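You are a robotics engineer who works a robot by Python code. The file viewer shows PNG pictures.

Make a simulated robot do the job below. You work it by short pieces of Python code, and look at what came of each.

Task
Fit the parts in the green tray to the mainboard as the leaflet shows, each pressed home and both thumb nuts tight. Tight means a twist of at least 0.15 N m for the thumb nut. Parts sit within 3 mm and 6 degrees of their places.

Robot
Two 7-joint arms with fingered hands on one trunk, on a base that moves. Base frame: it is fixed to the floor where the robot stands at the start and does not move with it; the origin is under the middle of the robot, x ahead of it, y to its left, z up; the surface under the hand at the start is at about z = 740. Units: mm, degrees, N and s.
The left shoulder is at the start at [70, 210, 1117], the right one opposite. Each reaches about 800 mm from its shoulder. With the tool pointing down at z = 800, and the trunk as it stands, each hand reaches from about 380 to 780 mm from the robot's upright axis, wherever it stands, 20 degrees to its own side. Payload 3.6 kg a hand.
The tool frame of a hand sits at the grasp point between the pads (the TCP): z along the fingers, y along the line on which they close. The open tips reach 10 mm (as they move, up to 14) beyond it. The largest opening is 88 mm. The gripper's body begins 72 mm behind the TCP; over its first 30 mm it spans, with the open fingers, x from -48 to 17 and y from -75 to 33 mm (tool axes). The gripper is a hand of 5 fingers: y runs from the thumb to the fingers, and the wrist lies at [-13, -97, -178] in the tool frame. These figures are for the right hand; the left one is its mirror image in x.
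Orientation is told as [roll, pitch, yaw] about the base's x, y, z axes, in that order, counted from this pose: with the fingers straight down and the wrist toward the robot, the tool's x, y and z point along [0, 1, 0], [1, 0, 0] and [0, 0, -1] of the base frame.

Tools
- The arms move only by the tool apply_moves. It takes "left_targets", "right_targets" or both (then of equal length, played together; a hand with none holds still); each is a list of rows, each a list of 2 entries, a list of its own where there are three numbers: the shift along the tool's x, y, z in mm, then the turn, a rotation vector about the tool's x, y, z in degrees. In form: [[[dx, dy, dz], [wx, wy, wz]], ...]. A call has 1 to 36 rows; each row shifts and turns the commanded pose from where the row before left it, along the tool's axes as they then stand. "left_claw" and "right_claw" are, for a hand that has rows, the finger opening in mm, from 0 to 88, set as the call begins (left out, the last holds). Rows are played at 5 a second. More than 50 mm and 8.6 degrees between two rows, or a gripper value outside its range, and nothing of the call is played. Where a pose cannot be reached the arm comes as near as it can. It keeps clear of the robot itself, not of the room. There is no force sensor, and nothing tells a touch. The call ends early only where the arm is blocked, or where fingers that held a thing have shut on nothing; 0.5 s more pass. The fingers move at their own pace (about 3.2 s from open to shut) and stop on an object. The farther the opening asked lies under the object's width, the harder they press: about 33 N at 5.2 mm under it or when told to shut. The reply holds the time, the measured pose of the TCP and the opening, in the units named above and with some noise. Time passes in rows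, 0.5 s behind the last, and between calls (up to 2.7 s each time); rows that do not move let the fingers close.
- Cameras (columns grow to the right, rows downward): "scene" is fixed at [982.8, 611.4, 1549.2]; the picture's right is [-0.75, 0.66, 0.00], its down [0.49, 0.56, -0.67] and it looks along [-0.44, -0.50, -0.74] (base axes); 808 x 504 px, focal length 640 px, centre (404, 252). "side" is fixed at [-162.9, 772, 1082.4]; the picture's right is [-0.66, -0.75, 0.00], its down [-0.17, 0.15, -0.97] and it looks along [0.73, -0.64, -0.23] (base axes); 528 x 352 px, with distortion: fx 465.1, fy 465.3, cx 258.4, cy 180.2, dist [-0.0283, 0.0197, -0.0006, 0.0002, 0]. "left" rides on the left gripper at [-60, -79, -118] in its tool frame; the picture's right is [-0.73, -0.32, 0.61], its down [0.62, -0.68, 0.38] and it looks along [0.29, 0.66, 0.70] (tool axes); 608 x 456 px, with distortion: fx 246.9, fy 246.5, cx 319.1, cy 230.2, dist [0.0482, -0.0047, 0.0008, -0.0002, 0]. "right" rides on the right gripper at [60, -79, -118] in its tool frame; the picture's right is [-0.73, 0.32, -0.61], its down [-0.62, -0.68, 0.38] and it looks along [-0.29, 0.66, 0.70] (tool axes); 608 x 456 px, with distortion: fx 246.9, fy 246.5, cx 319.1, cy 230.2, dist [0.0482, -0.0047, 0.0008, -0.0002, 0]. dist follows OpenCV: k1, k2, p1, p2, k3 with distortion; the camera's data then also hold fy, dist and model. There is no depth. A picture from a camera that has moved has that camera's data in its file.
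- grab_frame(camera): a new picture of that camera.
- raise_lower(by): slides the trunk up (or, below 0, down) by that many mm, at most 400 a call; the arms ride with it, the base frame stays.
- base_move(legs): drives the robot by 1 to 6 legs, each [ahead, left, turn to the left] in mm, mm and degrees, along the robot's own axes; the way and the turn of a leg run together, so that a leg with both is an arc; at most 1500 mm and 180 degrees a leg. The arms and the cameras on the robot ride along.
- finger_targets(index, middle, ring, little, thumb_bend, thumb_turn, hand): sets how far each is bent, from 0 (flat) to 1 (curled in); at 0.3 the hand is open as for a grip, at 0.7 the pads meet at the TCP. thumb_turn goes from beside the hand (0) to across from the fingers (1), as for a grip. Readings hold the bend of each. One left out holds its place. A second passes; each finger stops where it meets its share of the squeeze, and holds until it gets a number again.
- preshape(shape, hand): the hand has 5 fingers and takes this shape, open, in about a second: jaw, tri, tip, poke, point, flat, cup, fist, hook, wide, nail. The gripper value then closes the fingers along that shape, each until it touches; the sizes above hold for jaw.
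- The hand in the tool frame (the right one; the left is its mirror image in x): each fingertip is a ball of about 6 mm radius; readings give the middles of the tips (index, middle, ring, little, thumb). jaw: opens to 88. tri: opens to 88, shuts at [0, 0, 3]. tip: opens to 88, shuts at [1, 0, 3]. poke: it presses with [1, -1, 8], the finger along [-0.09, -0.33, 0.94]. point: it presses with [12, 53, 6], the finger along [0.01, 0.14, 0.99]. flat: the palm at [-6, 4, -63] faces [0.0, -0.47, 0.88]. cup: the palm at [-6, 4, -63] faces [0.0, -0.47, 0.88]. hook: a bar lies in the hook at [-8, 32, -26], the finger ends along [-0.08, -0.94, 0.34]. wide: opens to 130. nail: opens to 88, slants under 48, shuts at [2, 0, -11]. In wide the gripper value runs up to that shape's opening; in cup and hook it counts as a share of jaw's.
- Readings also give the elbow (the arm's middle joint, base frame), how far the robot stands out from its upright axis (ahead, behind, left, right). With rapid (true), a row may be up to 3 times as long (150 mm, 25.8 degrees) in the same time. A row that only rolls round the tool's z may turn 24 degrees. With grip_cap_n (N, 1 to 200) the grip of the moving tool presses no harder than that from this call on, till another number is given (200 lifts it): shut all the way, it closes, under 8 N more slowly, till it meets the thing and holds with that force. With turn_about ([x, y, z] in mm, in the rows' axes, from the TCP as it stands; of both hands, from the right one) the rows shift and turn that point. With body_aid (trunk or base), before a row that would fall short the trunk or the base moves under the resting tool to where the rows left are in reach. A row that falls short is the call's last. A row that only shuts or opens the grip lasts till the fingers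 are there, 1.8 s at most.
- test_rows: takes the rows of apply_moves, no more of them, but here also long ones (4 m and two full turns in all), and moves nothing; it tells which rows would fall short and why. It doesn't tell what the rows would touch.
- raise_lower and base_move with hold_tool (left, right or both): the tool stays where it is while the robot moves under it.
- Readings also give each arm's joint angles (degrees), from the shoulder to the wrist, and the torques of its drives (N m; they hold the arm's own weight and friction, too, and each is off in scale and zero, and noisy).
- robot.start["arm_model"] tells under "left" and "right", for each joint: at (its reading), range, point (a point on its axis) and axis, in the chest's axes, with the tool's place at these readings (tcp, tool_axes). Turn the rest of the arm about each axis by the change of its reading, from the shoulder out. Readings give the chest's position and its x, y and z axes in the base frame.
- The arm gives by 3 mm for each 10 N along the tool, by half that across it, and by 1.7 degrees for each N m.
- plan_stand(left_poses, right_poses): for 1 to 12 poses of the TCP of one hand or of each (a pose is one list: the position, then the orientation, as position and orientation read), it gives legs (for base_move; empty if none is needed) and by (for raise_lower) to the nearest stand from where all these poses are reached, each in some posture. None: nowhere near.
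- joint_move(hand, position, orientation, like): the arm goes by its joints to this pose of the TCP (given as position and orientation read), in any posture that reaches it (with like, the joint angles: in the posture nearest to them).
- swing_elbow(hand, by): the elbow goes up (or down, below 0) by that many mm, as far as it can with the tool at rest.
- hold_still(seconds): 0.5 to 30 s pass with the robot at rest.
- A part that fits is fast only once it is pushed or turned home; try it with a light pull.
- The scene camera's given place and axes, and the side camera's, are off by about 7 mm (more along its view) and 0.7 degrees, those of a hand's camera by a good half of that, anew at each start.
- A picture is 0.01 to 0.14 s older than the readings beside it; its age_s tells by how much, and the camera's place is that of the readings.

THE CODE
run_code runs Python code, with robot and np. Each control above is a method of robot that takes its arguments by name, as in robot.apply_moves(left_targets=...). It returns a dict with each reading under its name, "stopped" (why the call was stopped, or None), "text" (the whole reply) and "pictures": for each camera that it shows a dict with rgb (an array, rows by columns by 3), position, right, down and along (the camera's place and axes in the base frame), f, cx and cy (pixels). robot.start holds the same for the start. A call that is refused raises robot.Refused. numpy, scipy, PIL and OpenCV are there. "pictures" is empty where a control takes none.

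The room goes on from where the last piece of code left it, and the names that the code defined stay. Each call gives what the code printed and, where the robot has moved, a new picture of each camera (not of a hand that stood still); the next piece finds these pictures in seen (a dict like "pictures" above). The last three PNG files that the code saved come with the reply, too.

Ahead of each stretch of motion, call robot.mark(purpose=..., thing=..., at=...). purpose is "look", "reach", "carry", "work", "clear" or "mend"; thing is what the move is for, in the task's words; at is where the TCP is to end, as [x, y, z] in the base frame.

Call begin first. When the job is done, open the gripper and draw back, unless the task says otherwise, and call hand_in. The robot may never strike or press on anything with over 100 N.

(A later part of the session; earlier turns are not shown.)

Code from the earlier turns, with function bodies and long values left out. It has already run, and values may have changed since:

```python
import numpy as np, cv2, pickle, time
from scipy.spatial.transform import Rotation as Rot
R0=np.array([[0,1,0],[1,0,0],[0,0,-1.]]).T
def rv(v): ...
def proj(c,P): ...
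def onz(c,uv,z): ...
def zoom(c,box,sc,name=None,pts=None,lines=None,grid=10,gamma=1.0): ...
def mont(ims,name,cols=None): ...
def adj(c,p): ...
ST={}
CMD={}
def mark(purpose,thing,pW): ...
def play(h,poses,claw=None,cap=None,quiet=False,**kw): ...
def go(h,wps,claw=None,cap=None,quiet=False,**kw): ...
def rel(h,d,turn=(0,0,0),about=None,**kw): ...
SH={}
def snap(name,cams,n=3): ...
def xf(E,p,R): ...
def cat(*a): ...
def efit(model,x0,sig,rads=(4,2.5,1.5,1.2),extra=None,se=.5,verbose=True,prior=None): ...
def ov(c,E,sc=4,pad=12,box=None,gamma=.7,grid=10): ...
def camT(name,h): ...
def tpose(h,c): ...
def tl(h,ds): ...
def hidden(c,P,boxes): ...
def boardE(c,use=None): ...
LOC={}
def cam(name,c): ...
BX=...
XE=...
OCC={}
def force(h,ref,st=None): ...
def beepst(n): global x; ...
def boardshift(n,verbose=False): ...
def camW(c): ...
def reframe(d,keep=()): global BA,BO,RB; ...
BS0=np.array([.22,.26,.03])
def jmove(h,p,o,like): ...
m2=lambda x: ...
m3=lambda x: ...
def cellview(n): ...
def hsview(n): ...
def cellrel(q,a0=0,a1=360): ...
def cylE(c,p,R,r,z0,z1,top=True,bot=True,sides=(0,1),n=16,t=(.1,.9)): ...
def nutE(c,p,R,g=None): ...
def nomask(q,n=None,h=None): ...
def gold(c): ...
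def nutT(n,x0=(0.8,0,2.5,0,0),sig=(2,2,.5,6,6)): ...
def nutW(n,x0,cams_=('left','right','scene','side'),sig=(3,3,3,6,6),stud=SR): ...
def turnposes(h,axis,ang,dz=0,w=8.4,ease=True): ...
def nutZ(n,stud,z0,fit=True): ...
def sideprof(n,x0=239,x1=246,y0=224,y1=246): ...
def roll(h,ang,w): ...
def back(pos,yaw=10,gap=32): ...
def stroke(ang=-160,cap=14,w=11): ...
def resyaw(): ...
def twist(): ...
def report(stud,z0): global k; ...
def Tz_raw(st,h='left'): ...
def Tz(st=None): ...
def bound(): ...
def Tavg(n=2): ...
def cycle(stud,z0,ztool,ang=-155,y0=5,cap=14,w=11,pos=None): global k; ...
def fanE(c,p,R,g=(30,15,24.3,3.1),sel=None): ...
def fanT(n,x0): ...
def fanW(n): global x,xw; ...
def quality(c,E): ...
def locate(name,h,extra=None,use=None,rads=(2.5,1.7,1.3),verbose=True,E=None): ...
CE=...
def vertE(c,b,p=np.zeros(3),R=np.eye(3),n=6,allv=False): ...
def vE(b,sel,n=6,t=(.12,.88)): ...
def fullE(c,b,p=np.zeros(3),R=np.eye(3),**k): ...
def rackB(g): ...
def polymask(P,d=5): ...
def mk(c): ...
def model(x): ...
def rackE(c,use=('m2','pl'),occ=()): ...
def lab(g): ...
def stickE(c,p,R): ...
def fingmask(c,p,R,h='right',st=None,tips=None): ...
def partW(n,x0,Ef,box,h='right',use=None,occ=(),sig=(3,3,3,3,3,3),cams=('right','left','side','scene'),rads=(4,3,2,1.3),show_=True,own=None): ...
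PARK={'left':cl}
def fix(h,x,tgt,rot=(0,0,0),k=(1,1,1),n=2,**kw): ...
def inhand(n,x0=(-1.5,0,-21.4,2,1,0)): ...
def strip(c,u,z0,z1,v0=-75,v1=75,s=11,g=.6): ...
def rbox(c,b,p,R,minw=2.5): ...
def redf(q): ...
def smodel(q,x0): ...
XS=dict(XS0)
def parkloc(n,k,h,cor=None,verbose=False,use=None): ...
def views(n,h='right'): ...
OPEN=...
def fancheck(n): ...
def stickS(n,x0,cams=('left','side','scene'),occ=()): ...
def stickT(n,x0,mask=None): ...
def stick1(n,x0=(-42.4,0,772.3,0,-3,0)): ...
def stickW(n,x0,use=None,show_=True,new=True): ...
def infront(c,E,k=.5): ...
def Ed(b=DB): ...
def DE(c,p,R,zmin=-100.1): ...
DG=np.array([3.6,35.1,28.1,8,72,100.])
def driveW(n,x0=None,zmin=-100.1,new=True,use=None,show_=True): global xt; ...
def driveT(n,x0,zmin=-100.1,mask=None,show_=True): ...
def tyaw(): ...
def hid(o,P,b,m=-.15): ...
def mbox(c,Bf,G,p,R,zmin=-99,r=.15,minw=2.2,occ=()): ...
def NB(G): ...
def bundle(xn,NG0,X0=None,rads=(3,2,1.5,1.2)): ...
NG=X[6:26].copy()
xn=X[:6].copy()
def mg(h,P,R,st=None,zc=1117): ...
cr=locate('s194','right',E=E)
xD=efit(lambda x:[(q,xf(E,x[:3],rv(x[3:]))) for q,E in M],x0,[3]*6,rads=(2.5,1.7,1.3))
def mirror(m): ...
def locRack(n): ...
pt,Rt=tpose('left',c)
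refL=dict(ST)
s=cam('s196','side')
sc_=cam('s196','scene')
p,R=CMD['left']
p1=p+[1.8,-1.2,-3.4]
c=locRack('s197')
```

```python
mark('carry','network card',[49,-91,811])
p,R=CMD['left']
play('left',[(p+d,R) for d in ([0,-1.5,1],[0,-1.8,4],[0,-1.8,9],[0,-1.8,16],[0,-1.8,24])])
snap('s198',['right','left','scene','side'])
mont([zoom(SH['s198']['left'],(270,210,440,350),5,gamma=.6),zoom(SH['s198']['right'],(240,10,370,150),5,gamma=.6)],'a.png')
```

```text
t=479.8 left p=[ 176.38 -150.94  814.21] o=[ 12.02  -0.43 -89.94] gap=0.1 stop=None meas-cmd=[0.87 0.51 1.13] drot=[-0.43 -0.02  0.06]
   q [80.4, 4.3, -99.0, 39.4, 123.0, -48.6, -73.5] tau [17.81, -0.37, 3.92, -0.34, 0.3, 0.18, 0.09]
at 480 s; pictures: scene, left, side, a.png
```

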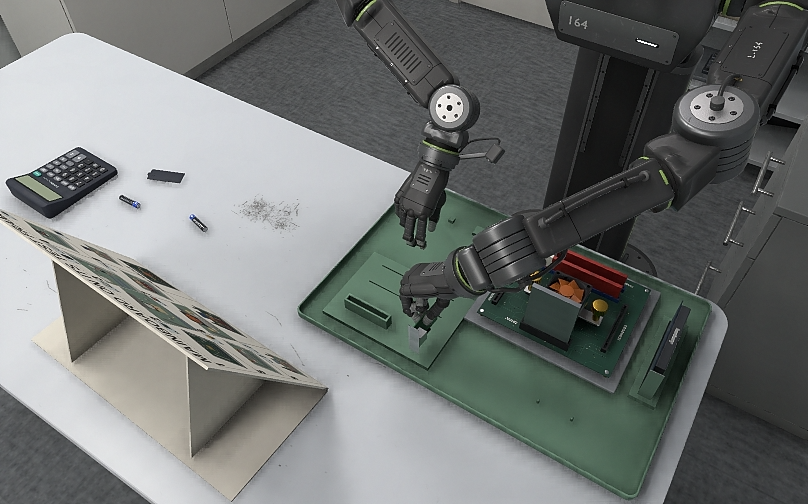

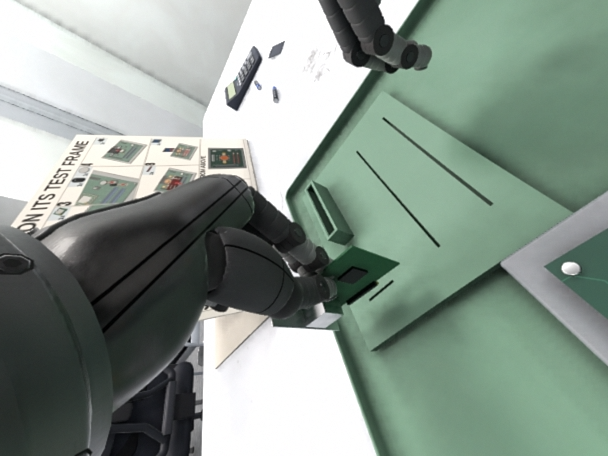

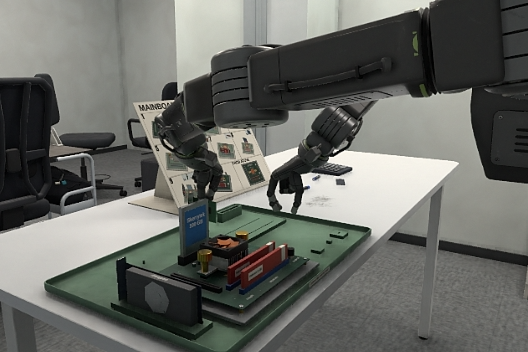

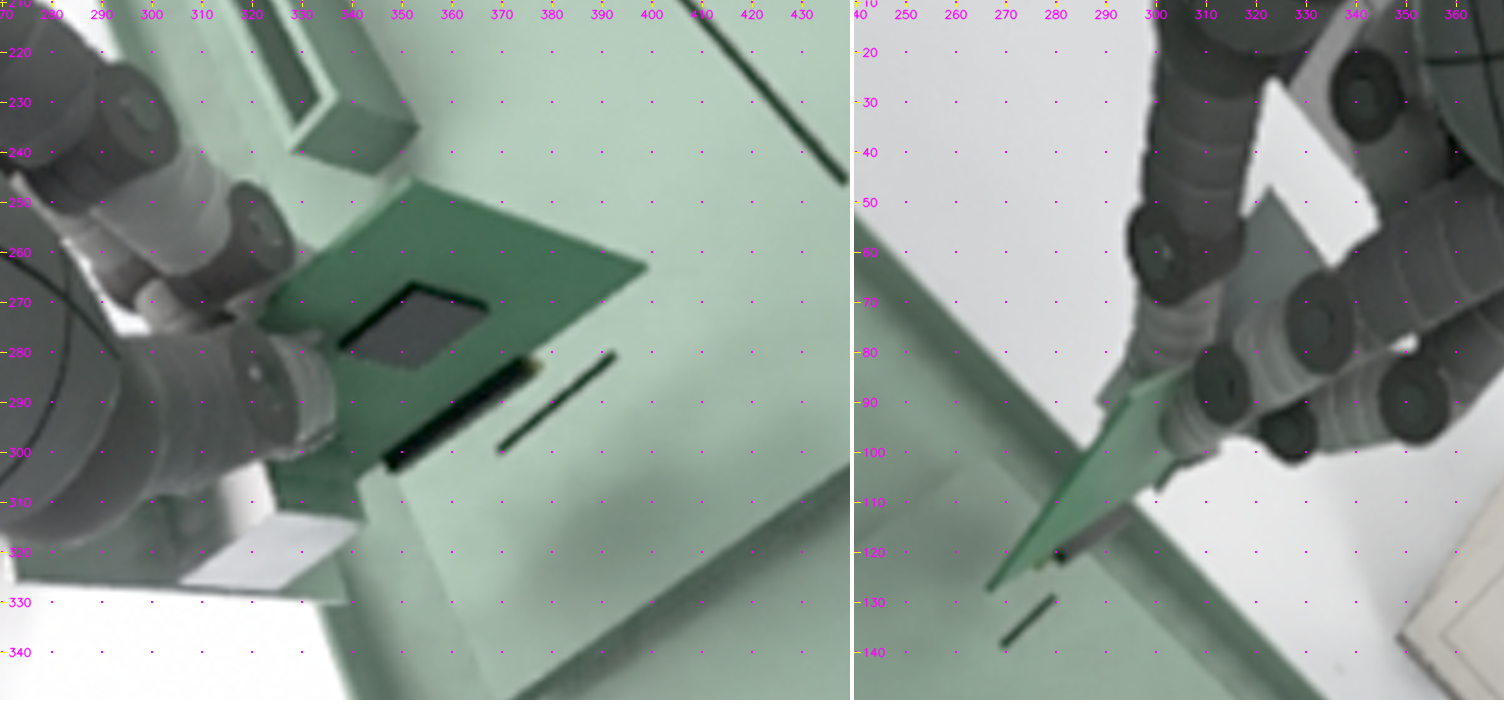

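```python
c0=nomask(cam('s198','left'))
# anchor: edges seen in s195 (located on the card) -> rack plate, grooves
c5=LOC['s195','left']
g=onz(c5,np.array([[383.5,119],[490.5,203.5],[357.5,152],[438,245.]]),752.1); print(g)
EG=cat(rackE(c0,use=('pl',),occ=[[170,190,-287,-203,750,772]]))
q=locate('s198','left',[[[330,240],[402,258],[345,335],[270,330]]],E=EG)
q5=dict(c5); q5=locate('s195','left',[[[377,245],[418,258],[365,330],[300,330]]],E=EG); LOC['s195','left']=c5
print(tpose('left',c5)[0])
print('groove',onz(q,np.array([[392.6,280.3],[369.3,299.8]]),752.1), onz(cr,np.array([[279.8,128.7],[269.2,139.2]]),752.1))
print(onz(q,np.array([[383.5,119],[490.5,203.5],[357.5,152],[438,245.]]),752.1))
mL=np.zeros((456,608),np.uint8); cv2.fillPoly(mL,[np.array([[0,200],[235,168],[300,215],[318,243],[332,255],[334,262],[328,272],[338,277],[340,296],[328,305],[300,313],[285,323],[230,315],[110,456],[0,456]],np.int32)],1); SHUTL=mL>0
def NB2(G): return NB(G)+[[TB[0],TB[1],-.8,.8,-TB[2],0]]
TB=[-10.7,14.3,6]
def cardfit(qs,Bf,G,x0,zmin=-99,occ=(),starts=((0,0,0),),sig=(3,3,3,4,4,4),verbose=True):
    res=[]
    for s_ in starts:
        x1=np.array(x0,float); Q=rv(s_); piv=x1[:3]+rv(x1[3:])@[0,0,35]; x1=np.r_[piv+Q@(x1[:3]-piv),Rot.from_matrix(Q@rv(x1[3:])).as_rotvec(degrees=True)]
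        M=[(q,mbox(q,Bf,G,x1[:3],rv(x1[3:]),zmin,occ=occ)(G)) for q in qs]; mod=lambda x:[(q,xf(E,x[:3],rv(x[3:]))) for q,E in M]
        x=efit(mod,x1,sig,rads=(4,2.5,1.7,1.3),verbose=False); res.append((sum(quality(q,E) for q,E in mod(x)),x))
    x1=max(res,key=lambda r:r[0])[1]
    M=[(q,mbox(q,Bf,G,x1[:3],rv(x1[3:]),zmin,occ=occ)(G)) for q in qs]; mod=lambda x:[(q,xf(E,x[:3],rv(x[3:]))) for q,E in M]
    x=efit(mod,x1,[5]*6,rads=(1.7,1.3),verbose=verbose); return x,mod(x)
def viewsL(n,own=None):
    c=LOC[n,'left']; p,R=tpose('left',c); out=[]
    for k in ('left','right','side','scene'):
        if k=='left': q=nomask(c); q['mask']=SHUTL if own is None else own
        else:
            q=nomask(cam(n,k)); q['mask']=fingmask(q,p,R,'left',SH[n]['st'])
            if k=='right': q['mask']|=OPEN
        out.append(q)
    return out
LOC['s198','right']=nomask(PARK['right'],'s198','right')
def showfit(M,name='a.png',extra=None,size=560):
    ims=[]
    for q,E in M:
        if extra is not None: E=cat(E,extra(q))
        H,W=q['rgb'].shape[:2]; uv=proj(q,E[:,0]); lo=np.maximum(uv.min(0)-10,0); hi=np.minimum(uv.max(0)+10,[W,H]); ims.append(ov(q,E,min(size/max(hi-lo),12),box=(*lo,*hi),grid=0,gamma=.55))
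    mont(ims,name,2)
x,M=cardfit(viewsL('s198'),NB2,NG,xn+[0,0,23,0,0,0],starts=[(a,0,b) for a in(-3,0,3,6) for b in(-3,0,3)]); showfit(M)
```

```text
[[  84.3  -279.65  752.1 ]
 [  84.03 -148.05  752.1 ]
 [ 121.84 -279.23  752.1 ]
 [ 122.2  -148.36  752.1 ]]
s198 left true tool [ 175.49 -148.68  815.44] [ 11.76  -0.65 -90.02] true-cmd [-0.02  2.76  2.36] true-cam [-0.89  2.25  1.23] true-read [-0.73  2.08  0.44]
   alt [(69, 0.0), (69, 0.1), (69, 3.5), (69, 3.5), (52, 6.6)]
s195 left true tool [ 174.89 -150.82  814.09] [ 11.79  -0.8  -90.05] true-cmd [ 0.39 -1.82 -0.91] true-cam [-1.56 -0.53 -1.02] true-read [-1.34 -0.47 -1.61]
   alt [(73, 0.0), (73, 0.0), (71, 4.3), (70, 4.2), (49, 4.4)]
[ 175.39 -150.86  814.52]
groove [[ 164.27 -147.67  752.1 ]
 [ 190.23 -147.55  752.1 ]] [[ 188.6  -148.62  752.1 ]
 [ 163.25 -148.77  752.1 ]]
[[  84.88 -278.46  752.1 ]
 [  84.36 -146.34  752.1 ]
 [ 122.59 -278.17  752.1 ]
 [ 122.7  -146.65  752.1 ]]
x [ 176.57 -145.4   775.86    1.73   -1.64   -3.49] 
  sd [0.14 0.09 0.14 0.15 0.21 0.12] [(147, 208, 0.19), (52, 109, 0.54), (45, 65, 0.43), (40, 65, 0.59)]
at 480 s; pictures: a.png
```

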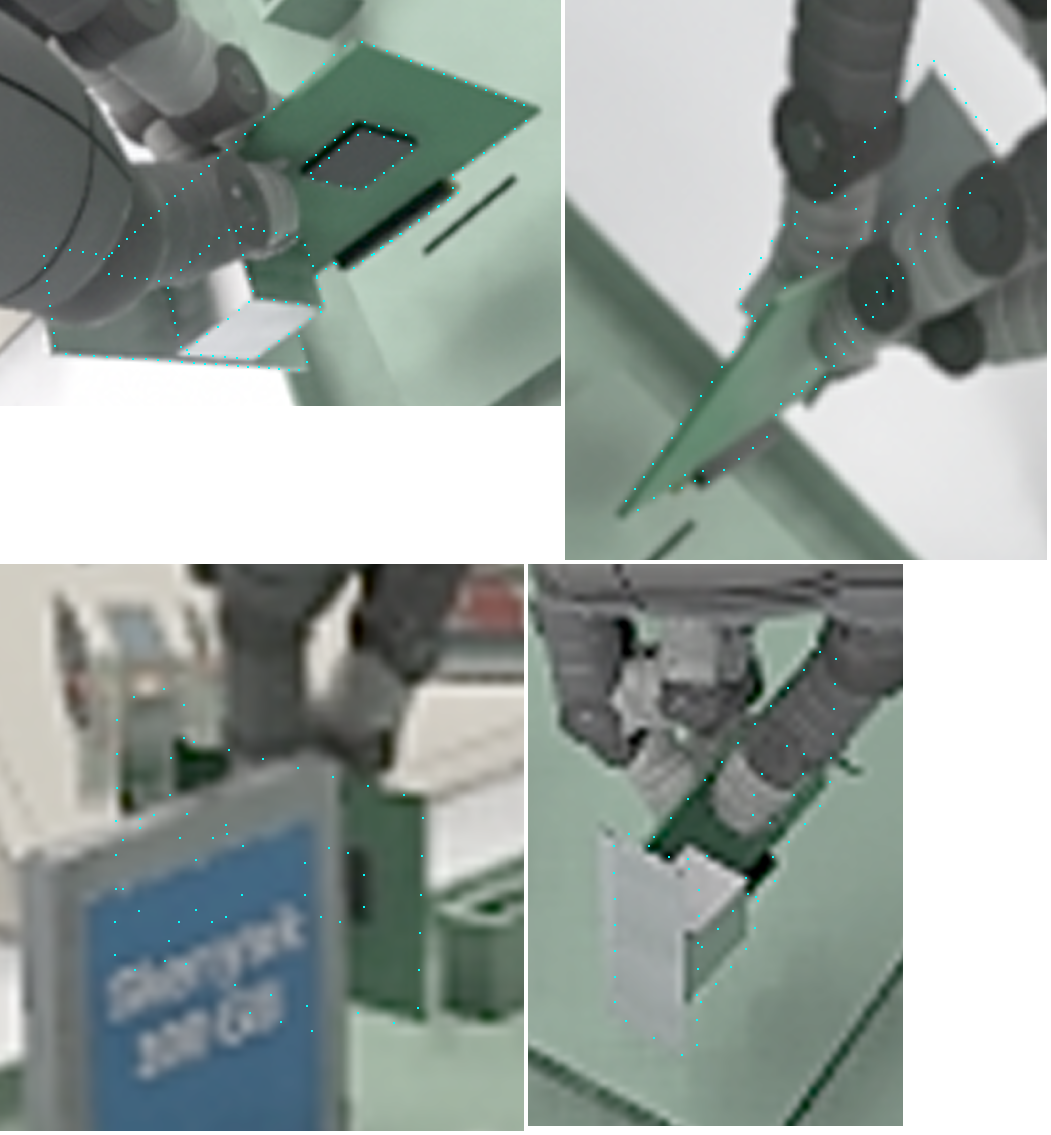

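```python
def inhandL(n,Bf,G,x0,zmin=-99,own=None,starts=((0,0,0),),verbose=True):
    "part pose in the left tool frame from the left camera only; x0 = (p,R) in tool frame"
    c=camT(n,'left'); c['mask']=SHUTL if own is None else own
    x0=np.r_[R0@x0[0],Rot.from_matrix(R0@x0[1]).as_rotvec(degrees=True)]
    x,M=cardfit([c],Bf,G,x0,zmin,starts=starts,verbose=False)
    if verbose: print('  in-hand quality',round(quality(*M[0])),len(M[0][1]))
    return (R0.T@x[:3],R0.T@rv(x[3:])),M
def toT(x,p,R): return (x[:3]-p)@R,R.T@rv(x[3:])
def fromT(t,p,R): return np.r_[p+R@t[0],Rot.from_matrix(R@t[1]).as_rotvec(degrees=True)]
pt,Rt=tpose('left',q); tN=toT(x,pt,Rt); print(tN[0])
tN,_=inhandL('s198',NB2,NG,tN); print(tN[0],fromT(tN,pt,Rt))
xc=fromT(tN,CMD['left'][0]+[0,0,0],Rt)
p,R=CMD['left']; Q=rv(xc[3:]).T; pe=np.array([47.5,-89.6,783])+Q@(p-xc[:3]); print(pe)
go('left',[([115,-122,830],Q@R),(pe+[8,-3,3],Q@R),(pe,Q@R)],v=30,rnd=30)
def cardW(n,Bf,G,t0,tab,zmin=-99,new=True,slot='ns',own=None,show_=True,wide=False):
    if new: snap(n,['right','left','scene','side'])
    st=[(a,b,c_) for a,b,c_ in ((0,0,0),(0,4,0),(0,-4,0),(0,0,4),(0,0,-4),(3,0,0),(-3,0,0))]
    t,_=inhandL(n,Bf,G,t0,zmin,own,st)
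    LOC.pop((n,'left'),None); c0=cam(n,'left'); x0=fromT(t,*tpose('left',c0))
    corf=lambda x:np.array([[b[i],b[2+j],max(b[4+k],zmin)] for b in Bf(G) for i in(0,1) for j in(0,1) for k in(0,1)])@rv(x[3:]).T+x[:3]
    hp=[proj(c0,corf(x0))]
    c=locate(n,'left',hp); x0=fromT(t,*tpose('left',c))
    r=parkloc(n,'right','left',corf(x0)); print(n,'right cam moved',r['position']-PARK['right']['position'],'tray',boardshift(n)-BS0)
    x,M=cardfit(viewsL(n,own),Bf,G,x0,zmin,occ=list(OCC.values())); XS[n]=x
    ends=lambda x:(np.array([[tab[0],0,-tab[2]],[tab[1],0,-tab[2]]])@rv(x[3:]).T+x[:3]).ravel()
    print('  hand only',x0,ends(x0),'in tool',t[0]); print('  F',force('left',refL),'  ends',ends(x))
    if show_: showfit(M,extra=lambda q:boardE(q,[slot]))
    return x,t
refL=dict(ST)
x,tN=cardW('s199',NB2,NG,tN,TB)
```

```text
[-7.   -3.74 38.93]
  in-hand quality 129 237
[-8.09 -4.82 36.65] [ 175.04 -144.29  777.86    1.56   -1.23   -4.23]
[ 49.04 -92.89 820.66]
t=482.4 left p=[ 49.17 -91.55 820.37] o=[ 10.87  -1.85 -85.6 ] gap=0.1 stop=None meas-cmd=[ 0.13  1.34 -0.29] drot=[-0.33 -0.19  0.16]
   q [97.5, 29.1, -122.7, 95.6, 109.5, -21.3, -37.7] tau [13.93, -0.78, 5.66, -1.4, 0.05, 0.49, 0.02]
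  in-hand quality 108 214
s199 left true tool [ 48.79 -93.   821.1 ] [ 10.65  -1.87 -85.75] true-cmd [-0.25 -0.1   0.43] true-cam [-0.38 -1.44  0.72] true-read [-1.56 -1.18 -0.4 ]
   alt [(82, 0.0), (81, 0.0), (76, 0.3), (54, 2.3), (54, 2.3)]
s199 right cam moved [-0.89  2.18  0.39] tray [-0.43  0.02  0.03]
x [ 47.44 -89.12 783.19   1.4    0.28  -0.24] 
  sd [0.11 0.05 0.09 0.17 0.2  0.12] [(151, 214, 0.17), (49, 285, 0.35), (51, 63, 0.36), (30, 59, 0.45)]
  hand only [ 47.09 -88.93 783.66   1.18   0.12  -0.42] [ 36.38 -88.72 777.68  61.37 -88.91 777.63] in tool [-8.27 -5.4  36.38]
  F [-0. -0. -0. -0. -0. -0.]   ends [ 36.71 -88.93 777.24  61.71 -89.03 777.12]
at 482 s; pictures: scene, left, side, a.png
```

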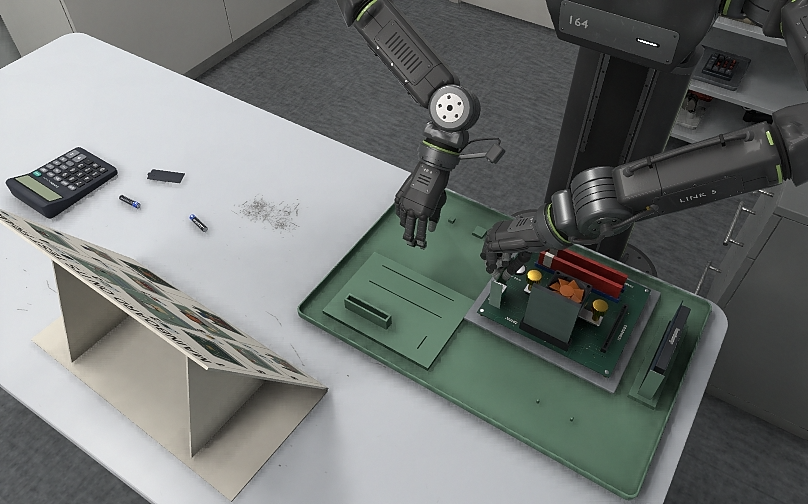

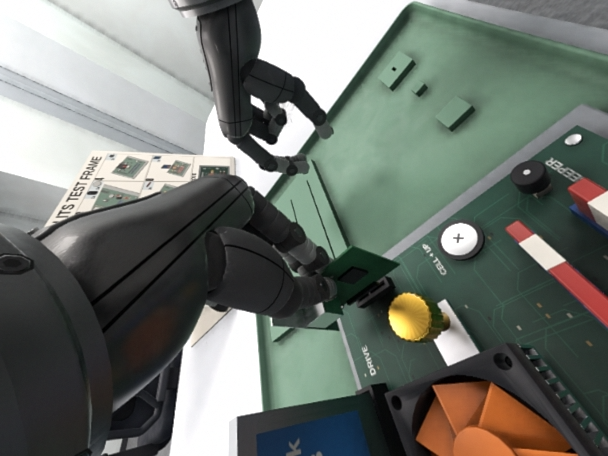

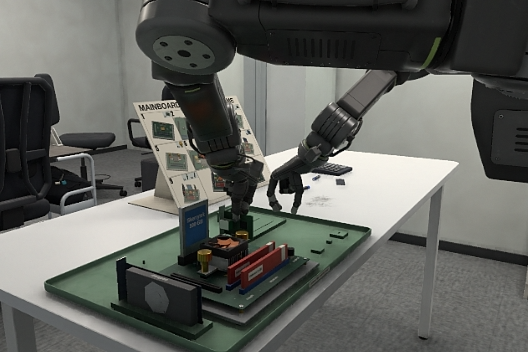

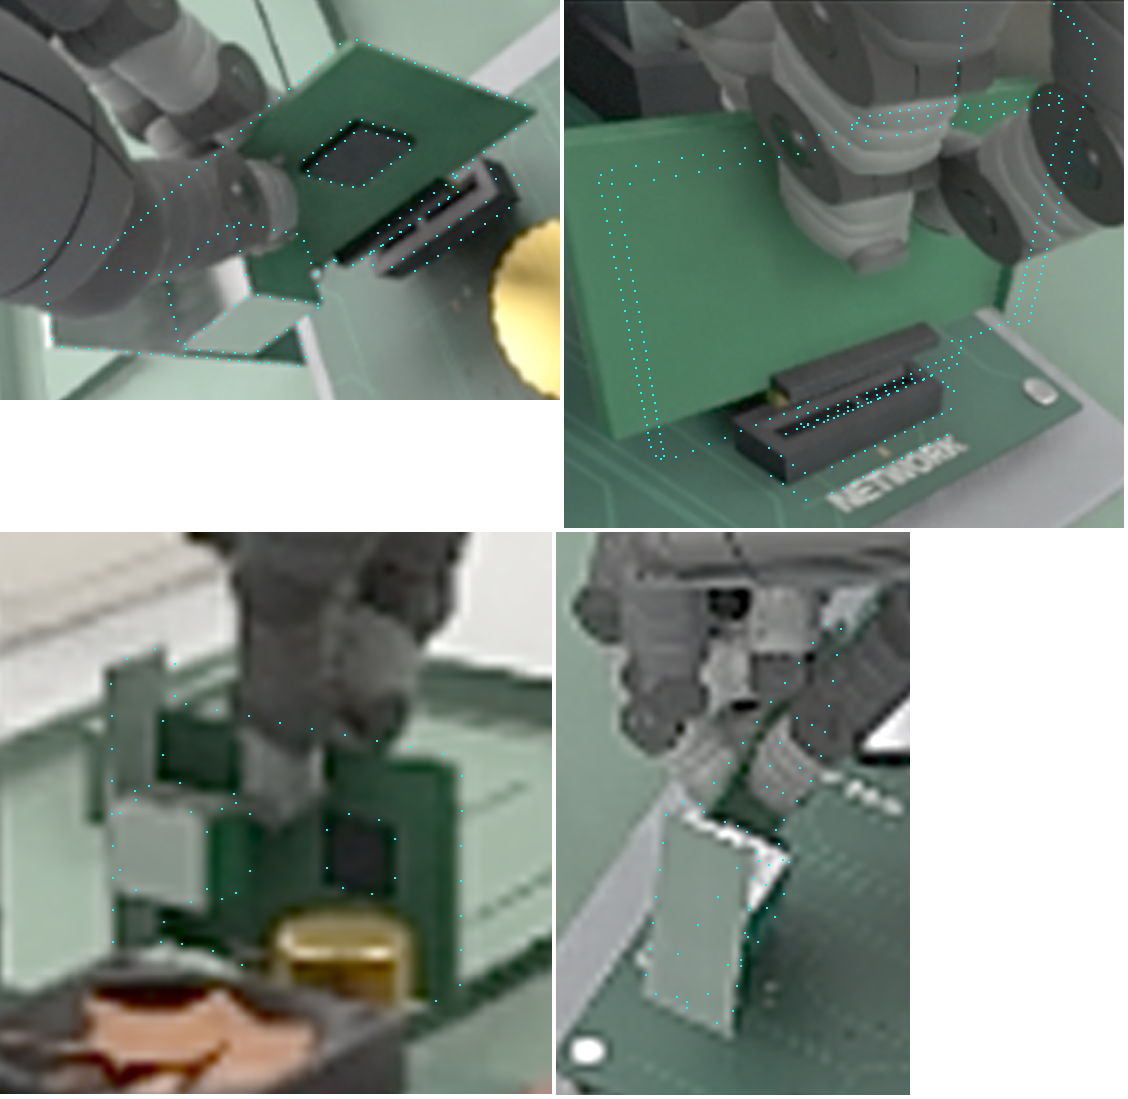

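```python
def slotB(S): return [[S[0]-S[2],S[0]+S[2],S[1]-S[3],S[1]+S[3],764.4,S[4]]]
NS=np.array([49.4,-89.6,15.9,3.9,771.6])
def staticE(q,x,Bf,G,slot,rack=True):
    E=boardE(q,[k for k in list(BX)+list(XE) if k!=slot])
    for kk,f in CE.items():
        e=f(q); E=cat(E,e[~hidden(q,e[:,0],[b for k2,b in OCC.items() if k2!=kk])])
    e=xf(DE(q,xD[:3],rv(xD[3:]),-83)(DG),xD[:3],rv(xD[3:])); E=cat(E,e[~hidden(q,e[:,0],[b for k2,b in OCC.items() if k2!='drive'])])
    E=E[infront(q,E)]; return E[~hidby(q,E,x,Bf,G)]
def hidby(q,E,x,Bf,G,m=1.2):
    R=rv(x[3:]); o=(q['position']-x[:3])@R; P=(E[:,0]-x[:3])@R; h=np.zeros(len(E),bool)
    for b in Bf(G): h|=hid(o,P,b,m)
    return h
def joint(n,Bf,G,x0,S,tab,slot='ns',zmin=-99,own=None,freeS=False,show_=True,rads=(3,2,1.5,1.2)):
    LOC[n,'right']=nomask(PARK['right'],n,'right'); qs=viewsL(n,own)
    Ec=[mbox(q,Bf,G,x0[:3],rv(x0[3:]),zmin,occ=list(OCC.values())+slotB(S-[0,0,1,1,1]))(G) for q in qs]
    Es=[staticE(q,x0,Bf,G,slot) for q in qs]
    gs=[mbox(q,slotB,S,np.zeros(3),np.eye(3),occ=list(OCC.values())) for q in qs]; ks=[~hidby(q,g(S),x0,Bf,G,.6) for q,g in zip(qs,gs)]
    def mod(z): return [(adj(q,z[11+6*i:17+6*i]),cat(xf(Ec[i],z[:3],rv(z[3:6])),gs[i](z[6:11])[ks[i]],gs[i](z[6:11])[ks[i]],Es[i])) for i,q in enumerate(qs)]
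    sg=np.r_[[3]*6,[.7 if freeS else .001]*5,.7,.7,.7,.15,.15,.15,.7,.7,.7,.15,.15,.15,[.4,.4,.4,.01,.01,.01]*2]
    z=efit(mod,np.r_[x0,S,np.zeros(24)],sg,rads=rads,verbose=False); x=z[:6]; XS[n]=x
    ends=np.array([[tab[0],0,-tab[2]],[tab[1],0,-tab[2]]])@rv(x[3:]).T+x[:3]
    print(n,'card',x,'slot',z[6:11],'cams',z[11:14],z[17:20]); print('   tab ends - slot top centre',(ends-[z[6],z[7],z[10]]).ravel(),'mid',ends.mean(0)-[z[6],z[7],z[10]],'F',force('left',refL,SH[n]['st'])[:3])
    if show_: showfit([(q,E[:len(Ec[i])+ks[i].sum()]) for i,(q,E) in enumerate(mod(z))])
    return x,z
x,z=joint('s199',NB2,NG,x,NS,TB,freeS=True)
```

```text
s199 card [ 47.95 -89.36 782.29   1.23   0.24  -0.1 ] slot [ 49.56 -89.76  15.72   4.05 772.25] cams [-0.11  0.51  0.29] [0.22 0.09 0.56]
   tab ends - slot top centre [-12.34   0.55   4.08  12.66   0.51   3.98] mid [0.16 0.53 4.03] F [-0. -0. -0.]
at 482 s; pictures: a.png
```

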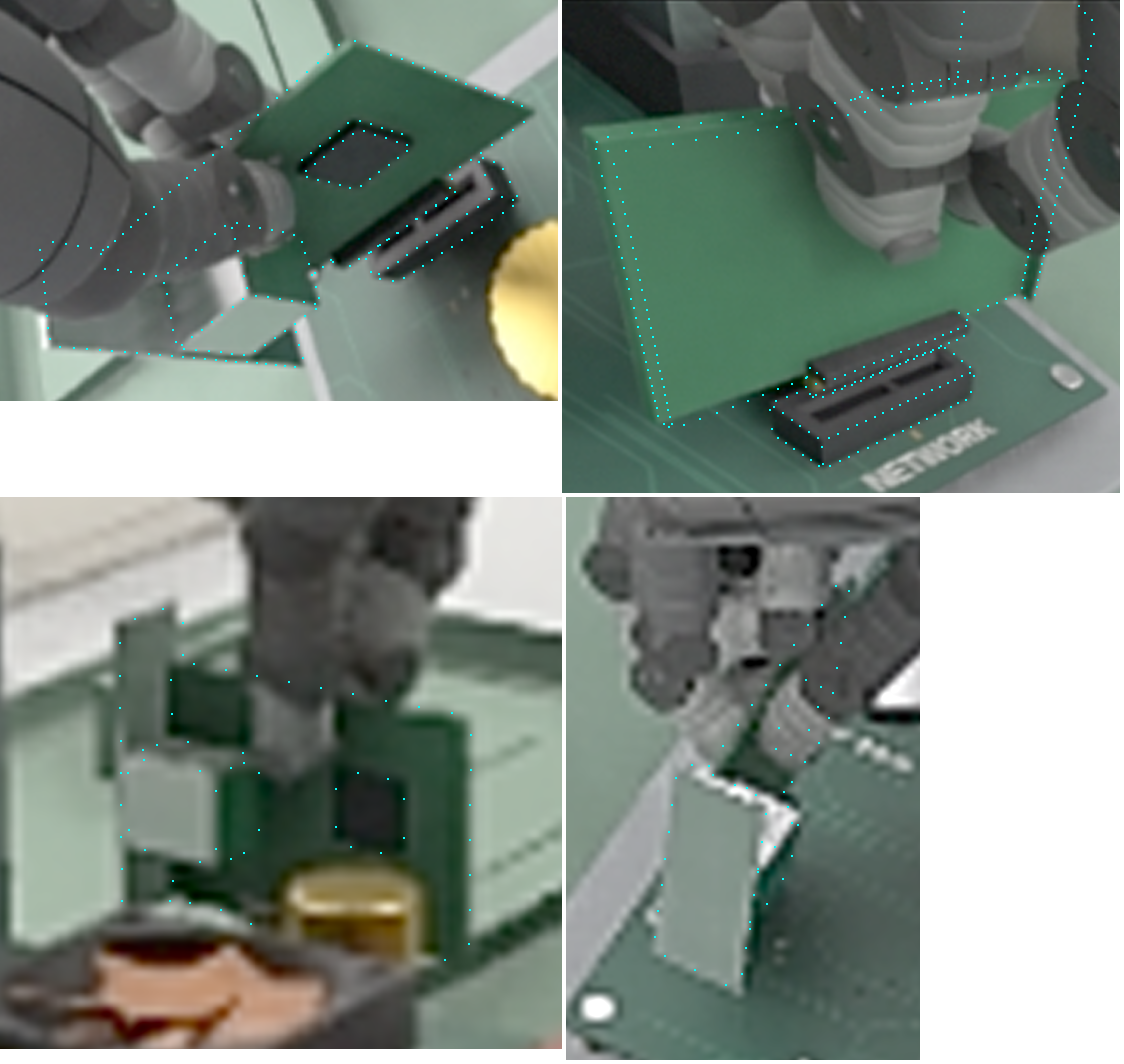

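```python
NS=z[6:11].copy(); BX['ns']=slotB(NS)[0]; refL=dict(ST)
def cardW(n,Bf,G,t0,tab,S,slot='ns',zmin=-99,new=True,own=None,show_=True):
    if new: snap(n,['right','left','scene','side'])
    st=((0,0,0),(0,4,0),(0,-4,0),(0,0,4),(0,0,-4),(3,0,0),(-3,0,0))
    t,_=inhandL(n,Bf,G,t0,zmin,own,st)
    LOC.pop((n,'left'),None); c0=cam(n,'left'); x0=fromT(t,*tpose('left',c0))
    E=staticE(c0,x0,Bf,G,None)
    c=locate(n,'left',E=E); x0=fromT(t,*tpose('left',c)); print('  hand only',x0,'in tool',t[0],'gap',SH[n]['st']['left_finger_gap'],[SH[n]['st']['left_fingertips'][i] for i in(0,1,4)],'tray',boardshift(n)-BS0)
    x,z=joint(n,Bf,G,x0+DX,S,tab,slot,zmin,own,show_=show_); return x,t
DX=np.array([.8,-.4,-1.2,0,0,0])
rel('left',[0,0,-4.0],turn=(-1.1,-.2,0),about=x[:3]+[0,0,22],n=3,quiet=True)
x,tN=cardW('s200',NB2,NG,tN,TB,NS)
```

```text
in-hand quality 103 214
s200 left true tool [ 48.67 -93.06 818.  ] [ 10.4   -2.96 -85.76] true-cmd [-0.31 -0.48  1.27] true-cam [-1.3  -0.52  0.14] true-read [-0.39 -1.1  -1.7 ]
   alt [(117, 0.0), (117, 0.0), (117, 0.0), (116, 0.0), (72, 2.7)]
  hand only [ 46.8  -89.72 780.64   0.03   0.19  -0.12] in tool [-8.3  -5.39 36.24] gap 0.1 [[-6.1, 1.2, 4.3], [6.8, 4.2, 3.6], [0.5, -7.0, 3.2]] tray [-0.43  0.02  0.03]
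s200 card [ 48.04 -90.73 778.84  -0.28  -0.33   0.65] slot [ 49.56 -89.76  15.72   4.05 772.25] cams [-0.18  0.07  0.11] [0.58 0.23 0.45]
   tab ends - slot top centre [-12.18  -1.12   0.52  12.82  -0.83   0.67] mid [ 0.32 -0.97  0.59] F [ 1.26 -1.61 -1.92]
at 483 s; pictures: scene, side, a.png
```

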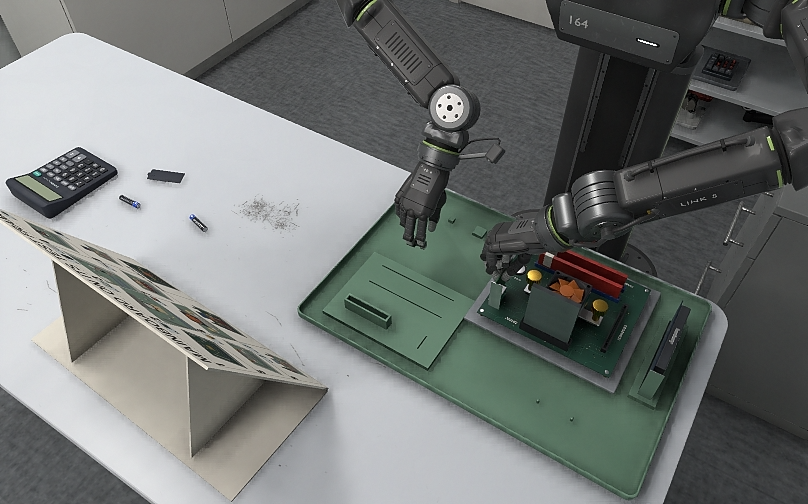

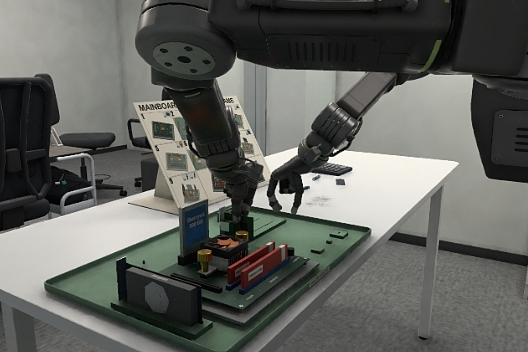

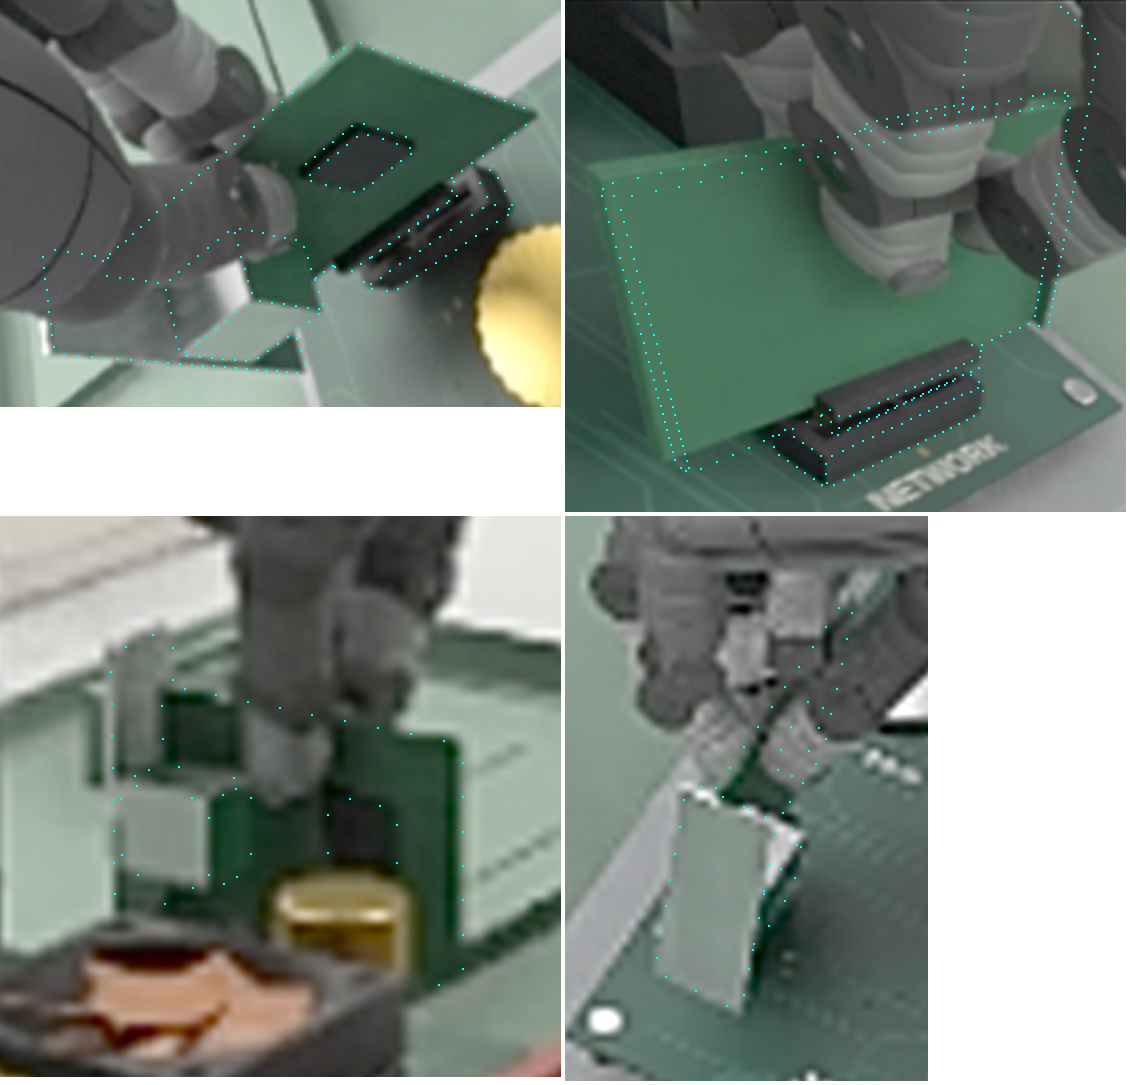

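```python
def joint(n,Bf,G,x0,S,tab,slot='ns',zmin=-99,own=None,freeS=False,show_=True,rads=(3,2,1.5,1.2),sG=None):
    LOC[n,'right']=nomask(PARK['right'],n,'right'); qs=viewsL(n,own)
    gc=[mbox(q,Bf,G,x0[:3],rv(x0[3:]),zmin,minw=5 if i==1 else 2.5,occ=list(OCC.values())+slotB(S-[0,0,1,1,1])) for i,q in enumerate(qs)]; Ec=[g(G) for g in gc]
    Es=[staticE(q,x0,Bf,G,slot) for q in qs]
    gs=[mbox(q,slotB,S,np.zeros(3),np.eye(3),occ=list(OCC.values())) for q in qs]; ks=[~hidby(q,g(S),x0,Bf,G,.6) for q,g in zip(qs,gs)]
    def mod(z): return [(adj(q,z[11+6*i:17+6*i]),cat(xf(Ec[i] if sG is None else gc[i](z[35:]),z[:3],rv(z[3:6])),gs[i](z[6:11])[ks[i]],gs[i](z[6:11])[ks[i]],Es[i])) for i,q in enumerate(qs)]
    sg=np.r_[[3]*6,[.7 if freeS else .001]*5,.7,.7,.7,.15,.15,.15,.7,.7,.7,.15,.15,.15,[.4,.4,.4,.01,.01,.01]*2]; z0=np.r_[x0,S,np.zeros(24)]
    if sG is not None: sg=np.r_[sg,sG]; z0=np.r_[z0,G]
    z=efit(mod,z0,sg,rads=rads,verbose=False); x=z[:6]; XS[n]=x
    ends=np.array([[tab[0],0,-tab[2]],[tab[1],0,-tab[2]]])@rv(x[3:]).T+x[:3]
    print(n,'card',x,'slot',z[6:11],'cams',z[11:14],z[17:20],'q',[round(quality(q,E)) for q,E in mod(z)]); print('   tab ends - slot top centre',(ends-[z[6],z[7],z[10]]).ravel(),'mid',ends.mean(0)-[z[6],z[7],z[10]],'F',force('left',refL,SH[n]['st'])[:3])
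    if sG is not None: print(z[35:])
    if show_: showfit([(q,E[:len(Ec[i])+ks[i].sum()]) for i,(q,E) in enumerate(mod(z))][:2],size=760)
    return x,z
DX=np.zeros(6)
for n in ('s199','s200'):
    x0=fromT(tN,*tpose('left',LOC[n,'left']))
    x,z=joint(n,NB,NG,x0,NS,TB,freeS=True,sG=[.5]*20)
mont([zoom(SH['s200']['right'],(65,95,150,158),10,gamma=.45,grid=0),zoom(SH['s200']['left'],(340,270,400,315),12,gamma=.45,grid=0)],'b.png')
```

```text
s199 card [ 47.74 -89.31 782.61   1.31   0.83  -0.36] slot [ 49.39 -89.77  15.74   4.06 772.25] cams [-0.27  0.48  0.24] [0.15 0.6  0.34] q [264, 144, 257, 220]
   tab ends - slot top centre [-12.44   0.67   4.52  12.56   0.52   4.15] mid [0.06 0.59 4.34] F [-0. -0. -0.]
[ 31.99  45.36  -2.48  14.76  -0.02  55.11  12.4   13.99  13.8   30.71 -19.08  -5.74   2.82  17.93  31.19 -11.76  15.67   0.14   4.26   2.73]
s200 card [ 47.35 -90.05 779.77   0.57   0.96  -0.13] slot [ 49.33 -89.8   15.76   4.   772.29] cams [-0.46  0.13  0.15] [0.2  0.73 0.16] q [240, 139, 251, 213]
   tab ends - slot top centre [-12.78  -0.16   1.66  12.22  -0.22   1.24] mid [-0.28 -0.19  1.45] F [ 1.26 -1.61 -1.92]
[ 31.98  45.11  -2.49  14.77   0.15  55.11  12.37  13.95  13.75  30.67 -19.14  -5.75   2.85  17.93  31.19 -12.09  15.69   0.38   3.94   2.73]
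at 483 s; pictures: a.png, b.png
```

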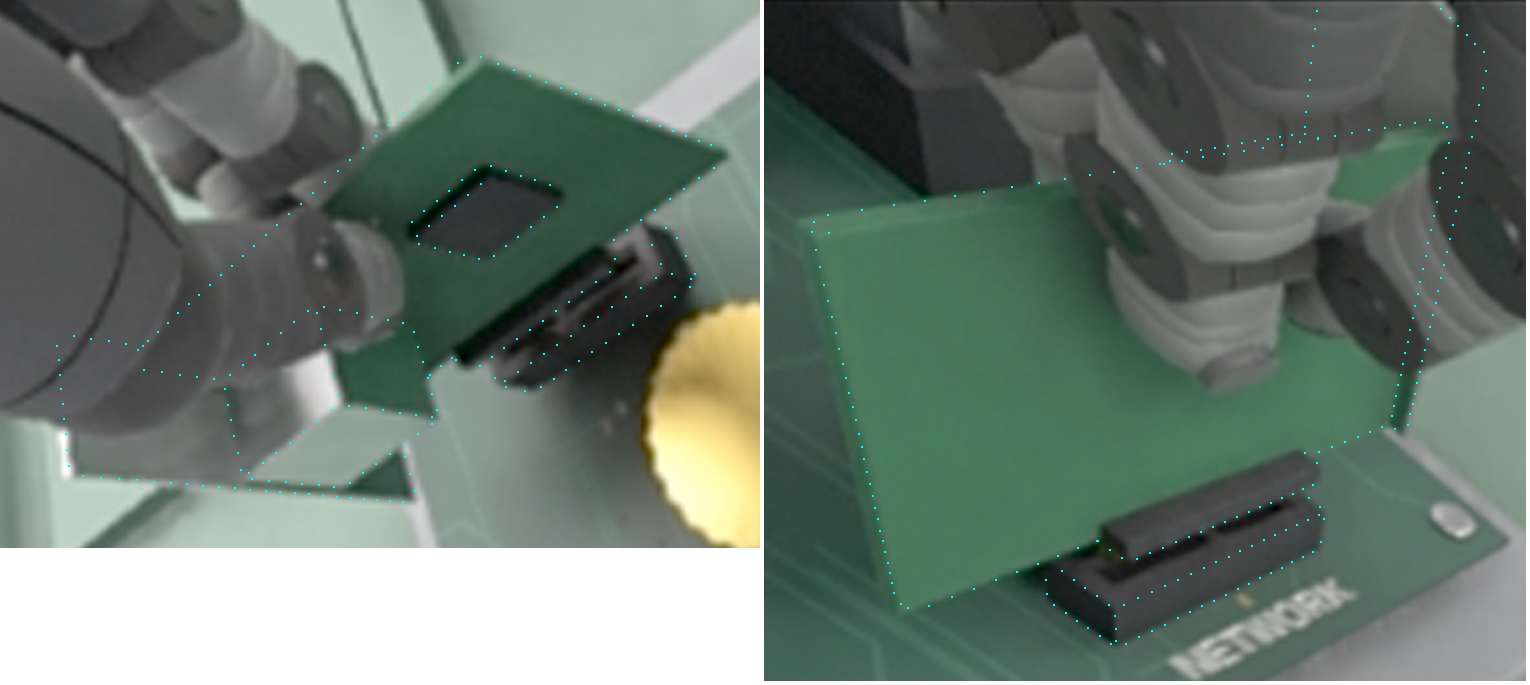

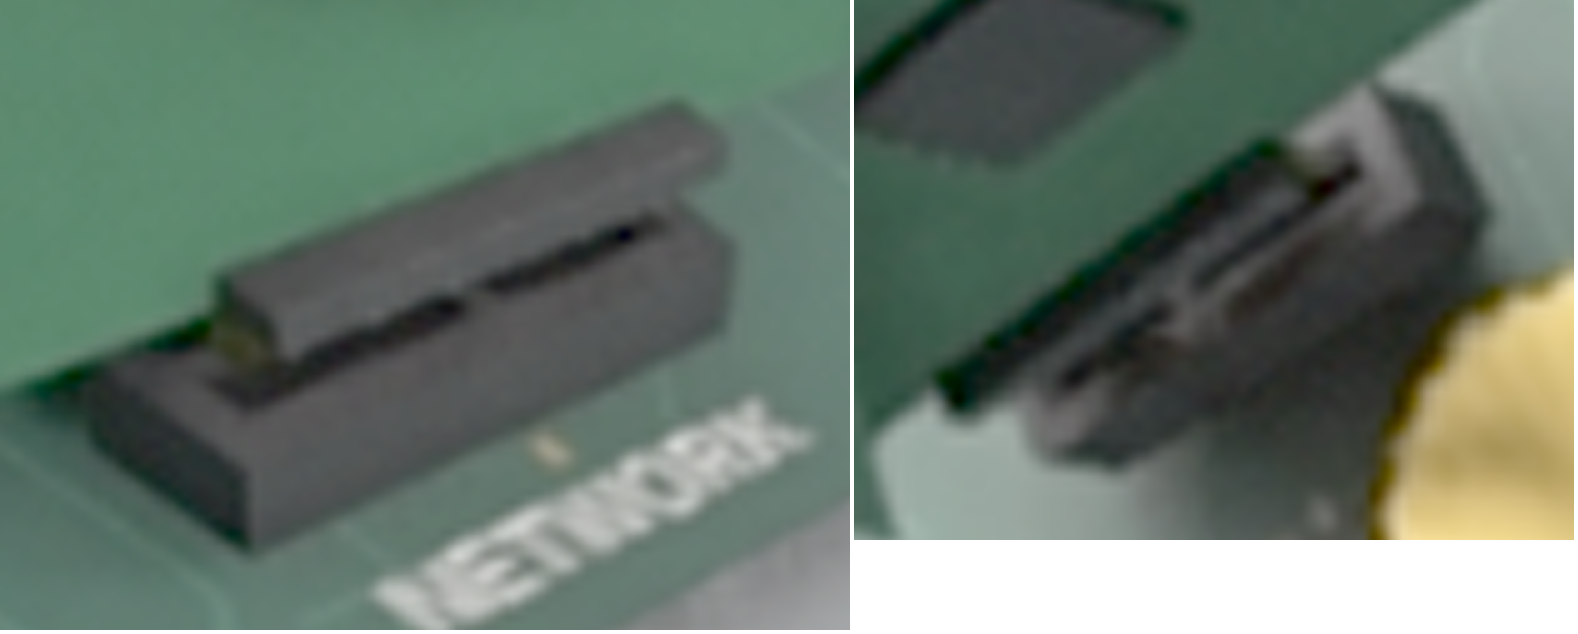

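```python
NG=z[35:].copy(); NS=z[6:11].copy(); BX['ns']=slotB(NS)[0]; refL=dict(ST)
mark('work','network card',[49,-93,810])
rel('left',[.25,.2,-4.5],n=4,quiet=True)
x,tN=cardW('s201',NB,NG,tN,TB,NS)
```

```text
in-hand quality 100 204
s201 left true tool [ 49.37 -93.86 813.25] [ 10.34  -3.01 -85.74] true-cmd [ 0.14 -1.48  1.02] true-cam [-1.23  0.76 -1.11] true-read [-1.15  0.2  -0.35]
   alt [(115, 0.0), (114, 0.0), (107, 0.4), (105, 0.3), (97, 0.6)]
  hand only [ 47.38 -90.05 775.1    1.92   1.33   0.68] in tool [-8.48 -5.95 36.97] gap 0.1 [[-7.2, 2.6, 4.6], [6.8, 4.2, 3.6], [-1.1, -7.3, 3.3]] tray [-0.41  0.01  0.03]
s201 card [ 47.47 -89.98 775.04   2.23   1.76   0.75] slot [ 49.33 -89.8   15.76   4.   772.29] cams [-0.39  0.05  0.17] [0.43 0.94 0.1 ] q [232, 133, 245, 213]
   tab ends - slot top centre [-12.74  -0.1   -2.92  12.24   0.24  -3.68] mid [-0.25  0.07 -3.3 ] F [-0.93  1.93  1.93]
at 484 s; pictures: scene, left, side, a.png
```

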